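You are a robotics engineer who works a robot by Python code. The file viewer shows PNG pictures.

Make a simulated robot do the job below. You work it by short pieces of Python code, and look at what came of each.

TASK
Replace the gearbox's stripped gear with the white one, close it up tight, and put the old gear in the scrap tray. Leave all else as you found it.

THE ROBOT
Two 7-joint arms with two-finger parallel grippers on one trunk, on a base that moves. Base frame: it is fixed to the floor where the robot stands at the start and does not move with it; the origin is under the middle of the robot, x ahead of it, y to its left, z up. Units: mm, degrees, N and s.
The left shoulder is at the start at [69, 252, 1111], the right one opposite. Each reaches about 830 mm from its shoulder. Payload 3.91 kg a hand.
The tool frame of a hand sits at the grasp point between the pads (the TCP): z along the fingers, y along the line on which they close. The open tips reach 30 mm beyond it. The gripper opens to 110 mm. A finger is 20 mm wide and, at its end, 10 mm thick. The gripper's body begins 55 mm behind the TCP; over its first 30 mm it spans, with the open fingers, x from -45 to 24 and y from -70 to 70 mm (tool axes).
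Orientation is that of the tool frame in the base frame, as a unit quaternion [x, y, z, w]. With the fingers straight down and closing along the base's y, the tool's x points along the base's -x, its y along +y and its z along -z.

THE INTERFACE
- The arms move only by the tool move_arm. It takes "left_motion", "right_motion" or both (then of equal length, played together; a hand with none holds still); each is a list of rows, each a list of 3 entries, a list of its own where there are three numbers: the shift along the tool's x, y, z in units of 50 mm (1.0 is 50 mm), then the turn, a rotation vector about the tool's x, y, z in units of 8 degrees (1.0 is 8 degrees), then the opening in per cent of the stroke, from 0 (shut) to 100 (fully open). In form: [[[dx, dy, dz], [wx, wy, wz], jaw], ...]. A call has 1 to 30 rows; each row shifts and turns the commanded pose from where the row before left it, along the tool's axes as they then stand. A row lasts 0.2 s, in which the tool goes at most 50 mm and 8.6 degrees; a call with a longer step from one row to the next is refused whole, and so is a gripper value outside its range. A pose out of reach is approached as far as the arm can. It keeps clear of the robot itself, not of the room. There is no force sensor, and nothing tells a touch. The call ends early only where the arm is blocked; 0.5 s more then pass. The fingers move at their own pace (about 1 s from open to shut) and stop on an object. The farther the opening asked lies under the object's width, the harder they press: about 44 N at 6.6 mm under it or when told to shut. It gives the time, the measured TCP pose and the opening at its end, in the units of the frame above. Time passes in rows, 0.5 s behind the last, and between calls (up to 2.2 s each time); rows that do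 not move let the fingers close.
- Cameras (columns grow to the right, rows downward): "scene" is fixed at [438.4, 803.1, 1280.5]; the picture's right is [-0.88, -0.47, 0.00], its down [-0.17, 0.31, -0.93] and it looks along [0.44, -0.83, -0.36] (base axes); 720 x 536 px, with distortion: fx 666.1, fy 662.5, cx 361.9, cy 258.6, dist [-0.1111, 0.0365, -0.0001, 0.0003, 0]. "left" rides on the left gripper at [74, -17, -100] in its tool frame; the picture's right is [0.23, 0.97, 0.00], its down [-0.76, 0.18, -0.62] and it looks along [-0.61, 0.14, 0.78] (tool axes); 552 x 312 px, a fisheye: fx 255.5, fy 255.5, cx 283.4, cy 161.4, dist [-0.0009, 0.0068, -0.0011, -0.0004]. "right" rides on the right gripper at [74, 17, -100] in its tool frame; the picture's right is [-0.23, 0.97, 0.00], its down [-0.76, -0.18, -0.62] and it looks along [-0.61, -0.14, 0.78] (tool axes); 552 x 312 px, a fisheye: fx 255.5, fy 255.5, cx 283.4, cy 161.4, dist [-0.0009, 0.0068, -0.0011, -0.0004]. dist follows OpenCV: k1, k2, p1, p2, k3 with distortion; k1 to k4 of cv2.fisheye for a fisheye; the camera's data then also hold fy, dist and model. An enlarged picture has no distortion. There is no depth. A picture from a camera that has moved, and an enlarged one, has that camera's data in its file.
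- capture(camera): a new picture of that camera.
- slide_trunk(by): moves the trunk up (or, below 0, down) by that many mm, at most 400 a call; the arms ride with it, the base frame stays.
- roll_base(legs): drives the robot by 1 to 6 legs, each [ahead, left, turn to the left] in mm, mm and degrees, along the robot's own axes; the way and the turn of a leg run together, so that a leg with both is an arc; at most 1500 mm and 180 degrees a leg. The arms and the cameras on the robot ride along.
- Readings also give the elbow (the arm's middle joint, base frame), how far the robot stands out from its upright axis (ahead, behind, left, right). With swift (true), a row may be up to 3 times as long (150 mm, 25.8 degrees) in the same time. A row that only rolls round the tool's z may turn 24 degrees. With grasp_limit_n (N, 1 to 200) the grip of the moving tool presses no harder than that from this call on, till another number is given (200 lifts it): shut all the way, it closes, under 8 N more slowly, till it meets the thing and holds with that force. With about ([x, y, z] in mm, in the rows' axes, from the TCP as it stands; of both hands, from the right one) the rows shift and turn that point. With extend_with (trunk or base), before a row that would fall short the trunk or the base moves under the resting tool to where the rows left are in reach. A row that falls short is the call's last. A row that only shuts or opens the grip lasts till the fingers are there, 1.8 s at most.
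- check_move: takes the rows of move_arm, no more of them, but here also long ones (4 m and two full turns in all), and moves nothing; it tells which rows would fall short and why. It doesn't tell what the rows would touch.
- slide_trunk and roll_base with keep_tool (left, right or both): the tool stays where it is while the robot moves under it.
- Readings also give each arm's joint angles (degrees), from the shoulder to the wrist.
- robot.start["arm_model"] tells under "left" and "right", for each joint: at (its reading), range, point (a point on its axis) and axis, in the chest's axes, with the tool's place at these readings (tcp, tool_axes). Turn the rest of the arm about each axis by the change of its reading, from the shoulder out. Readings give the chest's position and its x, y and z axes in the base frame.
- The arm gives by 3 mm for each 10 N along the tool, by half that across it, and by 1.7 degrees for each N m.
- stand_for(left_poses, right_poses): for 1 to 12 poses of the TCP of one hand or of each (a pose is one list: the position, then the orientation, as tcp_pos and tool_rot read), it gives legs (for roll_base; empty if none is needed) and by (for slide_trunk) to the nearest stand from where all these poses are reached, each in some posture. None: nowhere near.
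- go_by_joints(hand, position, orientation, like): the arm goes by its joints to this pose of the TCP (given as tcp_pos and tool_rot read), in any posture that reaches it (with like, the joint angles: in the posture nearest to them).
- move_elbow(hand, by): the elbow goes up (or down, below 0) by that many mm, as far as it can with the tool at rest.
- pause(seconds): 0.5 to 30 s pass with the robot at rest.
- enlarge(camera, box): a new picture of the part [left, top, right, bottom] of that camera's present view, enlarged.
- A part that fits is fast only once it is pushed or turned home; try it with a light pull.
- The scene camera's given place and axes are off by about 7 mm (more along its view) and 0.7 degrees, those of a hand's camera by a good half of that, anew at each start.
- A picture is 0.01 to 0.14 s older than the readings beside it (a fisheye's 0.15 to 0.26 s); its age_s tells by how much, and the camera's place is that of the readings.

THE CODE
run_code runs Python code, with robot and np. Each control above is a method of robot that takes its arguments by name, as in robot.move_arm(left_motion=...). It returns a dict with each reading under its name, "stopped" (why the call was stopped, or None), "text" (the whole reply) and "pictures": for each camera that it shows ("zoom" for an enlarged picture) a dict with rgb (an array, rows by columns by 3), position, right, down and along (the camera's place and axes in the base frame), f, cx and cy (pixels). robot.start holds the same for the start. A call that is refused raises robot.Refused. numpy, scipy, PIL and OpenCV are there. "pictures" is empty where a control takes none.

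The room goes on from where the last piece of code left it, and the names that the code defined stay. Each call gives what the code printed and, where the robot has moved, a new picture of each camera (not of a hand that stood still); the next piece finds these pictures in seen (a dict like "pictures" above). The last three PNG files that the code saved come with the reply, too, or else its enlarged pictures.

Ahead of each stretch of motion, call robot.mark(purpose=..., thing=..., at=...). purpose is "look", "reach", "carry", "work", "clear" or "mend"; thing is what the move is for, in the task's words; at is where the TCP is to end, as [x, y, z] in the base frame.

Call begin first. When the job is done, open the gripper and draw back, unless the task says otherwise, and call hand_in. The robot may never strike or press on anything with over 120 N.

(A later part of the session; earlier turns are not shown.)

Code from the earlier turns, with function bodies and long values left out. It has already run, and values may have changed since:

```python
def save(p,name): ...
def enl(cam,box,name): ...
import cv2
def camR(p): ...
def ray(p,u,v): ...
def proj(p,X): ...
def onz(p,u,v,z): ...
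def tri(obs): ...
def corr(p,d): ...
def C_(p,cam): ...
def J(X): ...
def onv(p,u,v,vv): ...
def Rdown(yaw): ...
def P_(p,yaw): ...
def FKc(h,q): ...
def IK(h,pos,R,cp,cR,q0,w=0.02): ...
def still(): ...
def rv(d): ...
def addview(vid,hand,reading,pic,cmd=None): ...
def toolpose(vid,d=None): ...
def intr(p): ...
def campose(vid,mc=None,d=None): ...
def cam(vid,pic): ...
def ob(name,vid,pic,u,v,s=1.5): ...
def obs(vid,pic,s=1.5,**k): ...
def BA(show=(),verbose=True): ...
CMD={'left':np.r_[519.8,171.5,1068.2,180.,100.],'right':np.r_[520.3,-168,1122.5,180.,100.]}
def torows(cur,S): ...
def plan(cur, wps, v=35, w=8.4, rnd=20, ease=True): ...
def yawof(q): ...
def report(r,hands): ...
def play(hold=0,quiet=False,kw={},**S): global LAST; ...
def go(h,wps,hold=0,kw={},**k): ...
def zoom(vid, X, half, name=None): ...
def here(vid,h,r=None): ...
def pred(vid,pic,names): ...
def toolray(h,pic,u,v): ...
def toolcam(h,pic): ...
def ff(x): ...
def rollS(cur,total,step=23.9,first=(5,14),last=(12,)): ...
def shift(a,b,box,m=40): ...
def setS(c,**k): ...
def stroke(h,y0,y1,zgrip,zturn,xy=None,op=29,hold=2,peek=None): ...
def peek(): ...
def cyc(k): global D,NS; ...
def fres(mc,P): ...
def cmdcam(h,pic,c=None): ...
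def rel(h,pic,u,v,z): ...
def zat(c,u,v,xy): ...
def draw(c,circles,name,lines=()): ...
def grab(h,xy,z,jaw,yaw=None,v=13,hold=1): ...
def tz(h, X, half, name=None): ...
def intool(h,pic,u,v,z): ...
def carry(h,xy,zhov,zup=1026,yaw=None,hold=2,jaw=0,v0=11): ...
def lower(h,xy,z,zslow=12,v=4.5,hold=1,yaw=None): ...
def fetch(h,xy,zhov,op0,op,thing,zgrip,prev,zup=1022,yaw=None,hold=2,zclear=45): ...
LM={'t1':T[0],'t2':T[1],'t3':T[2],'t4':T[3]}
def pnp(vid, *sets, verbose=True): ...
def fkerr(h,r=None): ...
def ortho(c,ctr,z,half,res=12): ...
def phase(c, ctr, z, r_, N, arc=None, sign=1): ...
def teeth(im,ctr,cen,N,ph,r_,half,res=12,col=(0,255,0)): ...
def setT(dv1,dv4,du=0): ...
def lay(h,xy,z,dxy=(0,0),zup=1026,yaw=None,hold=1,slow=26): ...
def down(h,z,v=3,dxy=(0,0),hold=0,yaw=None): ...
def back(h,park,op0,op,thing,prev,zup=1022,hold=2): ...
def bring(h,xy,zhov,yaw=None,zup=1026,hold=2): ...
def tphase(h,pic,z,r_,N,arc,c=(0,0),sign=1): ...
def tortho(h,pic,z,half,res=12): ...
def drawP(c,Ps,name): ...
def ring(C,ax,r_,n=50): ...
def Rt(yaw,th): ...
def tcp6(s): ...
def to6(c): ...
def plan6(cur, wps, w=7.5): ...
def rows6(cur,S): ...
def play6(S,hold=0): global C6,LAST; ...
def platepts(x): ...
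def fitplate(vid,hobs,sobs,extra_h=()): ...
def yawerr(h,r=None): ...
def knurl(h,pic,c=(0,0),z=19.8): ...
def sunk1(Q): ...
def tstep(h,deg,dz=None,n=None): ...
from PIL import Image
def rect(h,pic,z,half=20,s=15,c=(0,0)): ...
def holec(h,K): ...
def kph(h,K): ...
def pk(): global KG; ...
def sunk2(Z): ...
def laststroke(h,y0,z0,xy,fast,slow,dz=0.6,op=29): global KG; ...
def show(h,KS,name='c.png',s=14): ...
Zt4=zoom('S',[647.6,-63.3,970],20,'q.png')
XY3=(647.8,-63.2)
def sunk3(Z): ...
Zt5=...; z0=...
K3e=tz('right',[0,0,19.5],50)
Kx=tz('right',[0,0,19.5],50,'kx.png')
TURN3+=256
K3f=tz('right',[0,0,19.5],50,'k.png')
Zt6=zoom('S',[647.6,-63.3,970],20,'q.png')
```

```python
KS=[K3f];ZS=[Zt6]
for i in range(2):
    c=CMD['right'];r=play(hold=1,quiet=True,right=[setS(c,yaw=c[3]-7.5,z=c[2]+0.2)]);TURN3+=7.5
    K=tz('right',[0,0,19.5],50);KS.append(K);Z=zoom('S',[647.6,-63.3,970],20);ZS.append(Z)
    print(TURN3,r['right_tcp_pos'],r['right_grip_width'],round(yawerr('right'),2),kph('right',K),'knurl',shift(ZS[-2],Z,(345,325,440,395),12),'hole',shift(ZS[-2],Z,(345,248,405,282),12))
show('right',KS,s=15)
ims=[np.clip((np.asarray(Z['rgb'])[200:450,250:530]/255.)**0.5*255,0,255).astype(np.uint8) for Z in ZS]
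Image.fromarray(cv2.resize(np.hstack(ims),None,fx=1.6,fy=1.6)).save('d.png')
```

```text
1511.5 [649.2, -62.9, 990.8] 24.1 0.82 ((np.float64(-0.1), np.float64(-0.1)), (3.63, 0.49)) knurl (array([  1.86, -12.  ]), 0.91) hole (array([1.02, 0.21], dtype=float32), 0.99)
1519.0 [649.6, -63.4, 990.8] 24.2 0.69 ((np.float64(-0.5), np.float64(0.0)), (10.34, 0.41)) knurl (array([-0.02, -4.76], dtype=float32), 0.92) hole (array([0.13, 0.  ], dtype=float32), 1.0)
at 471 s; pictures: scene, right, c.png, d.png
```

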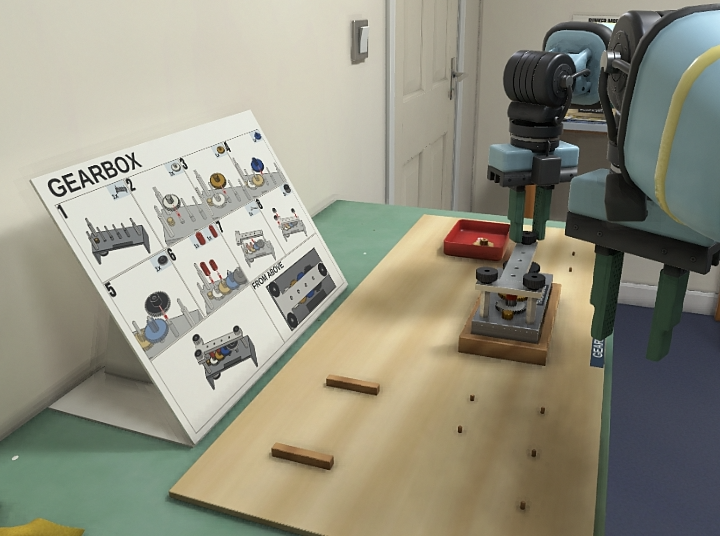

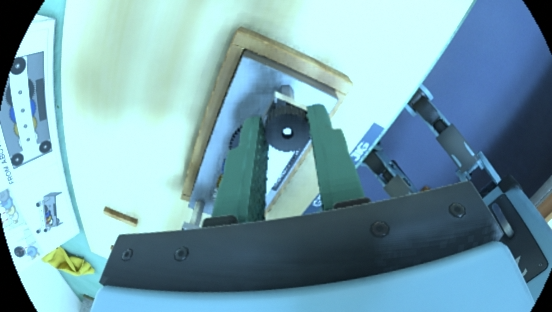

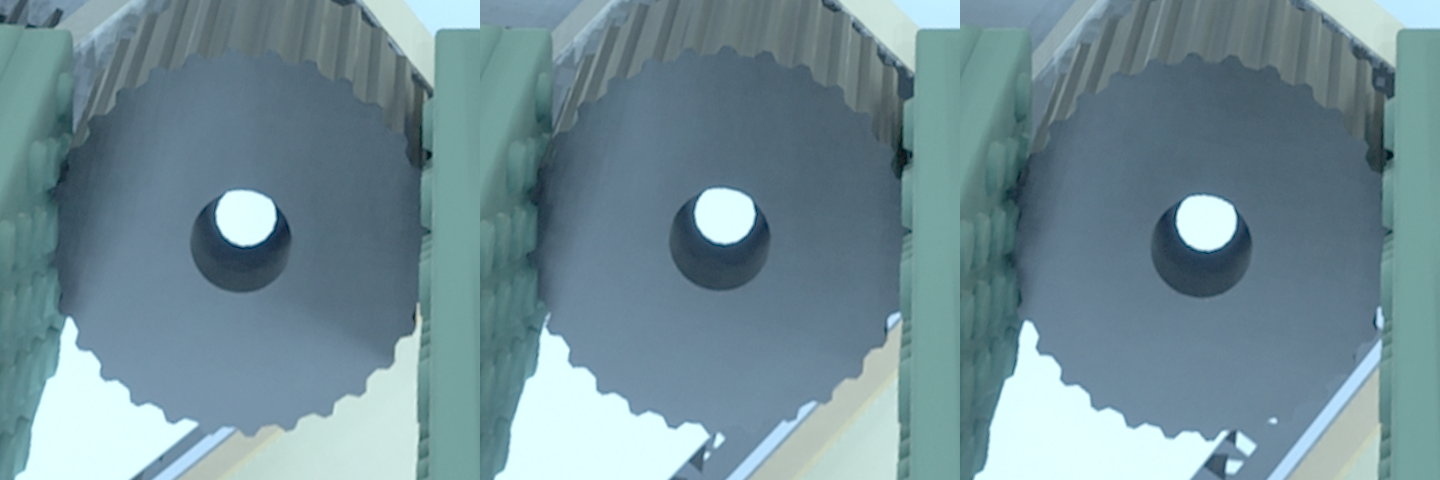

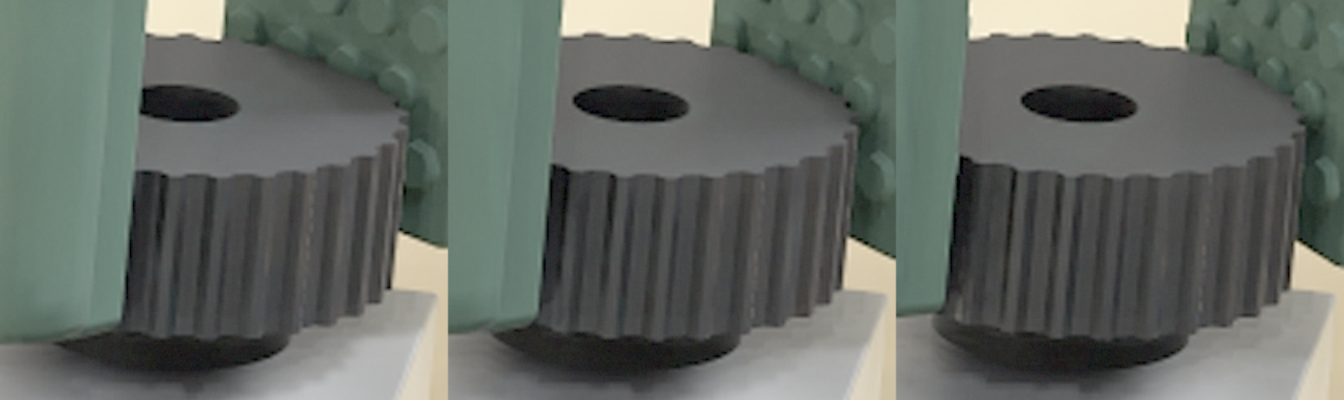

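```python
robot.mark(purpose="clear",thing="thumb nut 3",at=[480,-280,1050])
c=CMD['right'].copy()
play(quiet=True,right=[setS(c,jaw=34)])
S=plan(CMD['right'],[[c[0],c[1],1026,c[3]+6,34,12,14],[480,-280,1050,40,60,35]])
print(robot.check_move(right_motion=torows(CMD['right'],S))['text'][:200])
r=play(right=S)
Za=zoom('S',[632,20,935],70,'a.png')
Zb=zoom('S',[626,87,950],45,'b.png')
Zc=enl('scene',[430,205,550,275],'c.png')
```

```text
every row is in reach
right t 475.5 cmd [ 480. -280. 1050.   40.   60.] err [-1.5 -0.7  3.2] rot [-0.08  0.22  0.24] w 65.9 q [144.9, 66.6, -91.5, 131.6, -67.1, 99.6, 26.8]
at 476 s; pictures: scene, right, a.png, b.png, c.png
```

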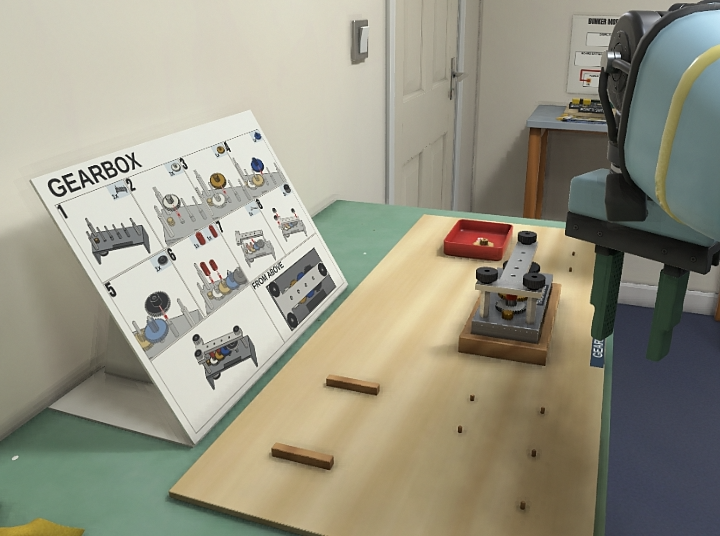

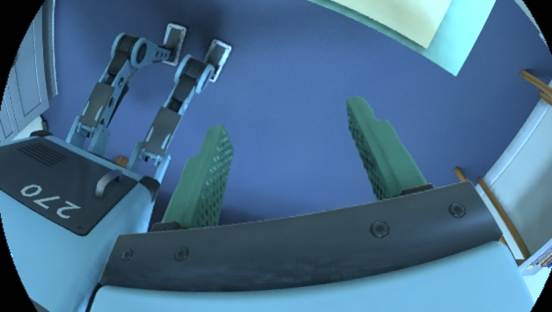

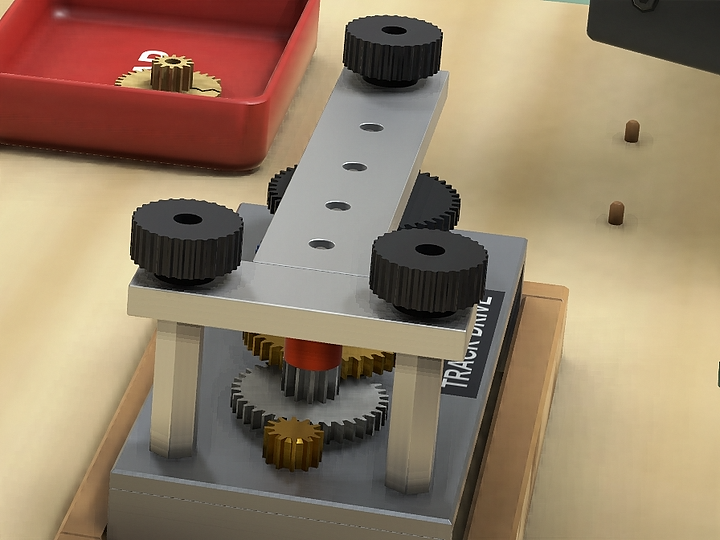

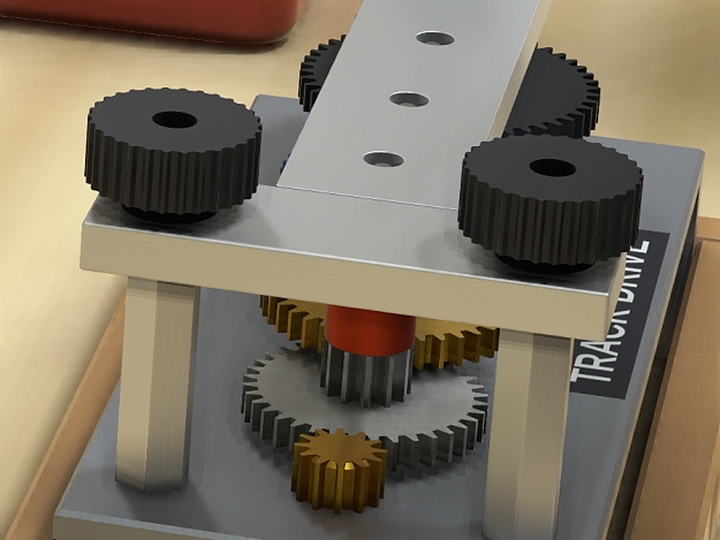

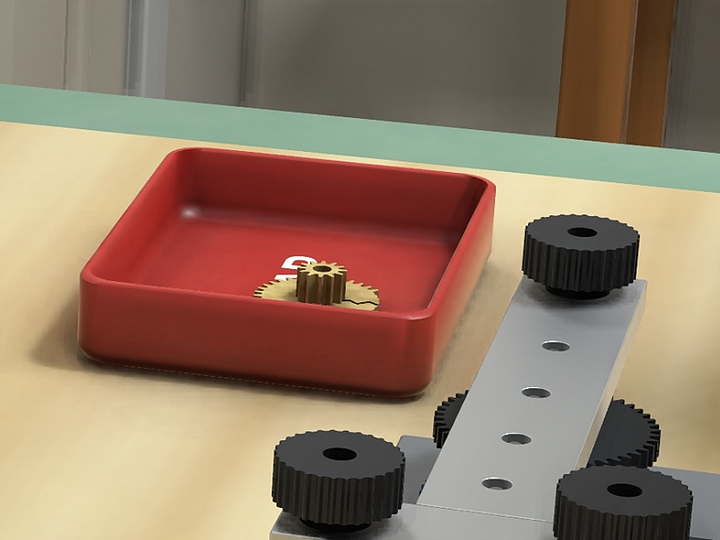

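```python
def zat(pic,u,v,xy):
    o,d=ray(cam('S',pic),u,v);t=np.dot(np.array(xy)-o[:2],d[:2])/np.dot(d[:2],d[:2]);return np.round(o+d*t,2)
print(zat(Zb,174,119.3,LM['s1'][:2]),zat(Zb,552,167.3,LM['s2'][:2]),zat(Zc,582,232,LM['s3'][:2]))
now=robot.capture(camera='scene')['pictures']['scene']
a=np.asarray(robot.start['pictures']['scene']['rgb']).astype(np.uint8);b=np.asarray(now['rgb']).astype(np.uint8)
Image.fromarray(np.hstack([a,b])).save('a.png')
Image.fromarray(cv2.resize(np.hstack([a[210:375,435:585],b[210:375,435:585]]),None,fx=4.5,fy=4.5,interpolation=cv2.INTER_CUBIC)).save('b.png')
for nm,box in (('nut1',(474,264,500,286)),('nut2',(521,270,547,292)),('nut3',(515,228,540,246)),('tray',(445,218,505,260)),('card',(40,140,330,400))):
    print(nm,shift({'rgb':a},{'rgb':b},box,6))
```

```text
[654.5   91.81 970.64] [599.21  84.09 970.51] [647.23 -63.11 970.36]
nut1 (array([-0.13, -0.22], dtype=float32), 0.98)
nut2 (array([-0.06, -0.05], dtype=float32), 0.96)
nut3 (array([ 0.5 , -0.05], dtype=float32), 0.97)
tray (array([-0.09, -0.04], dtype=float32), 0.94)
card (array([0., 0.], dtype=float32), 1.0)
at 476 s; pictures: a.png, b.png
```

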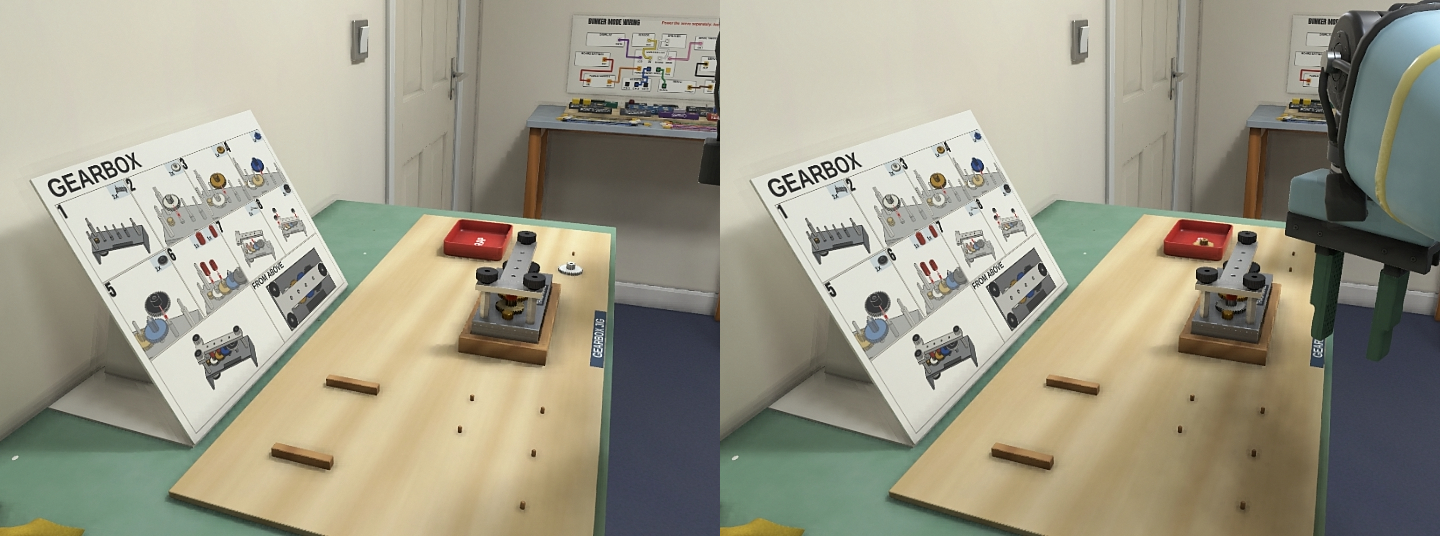

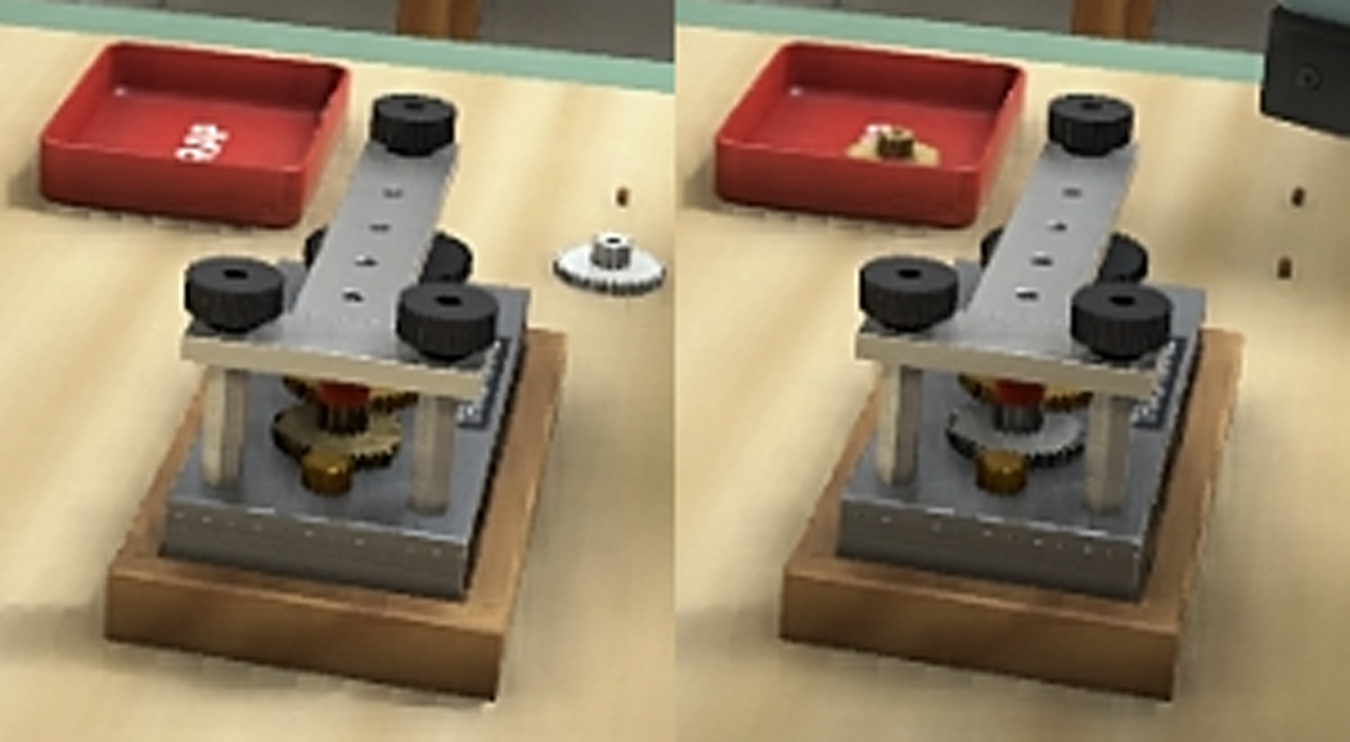

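Request:
hand_in()

```text
Handed in.
```

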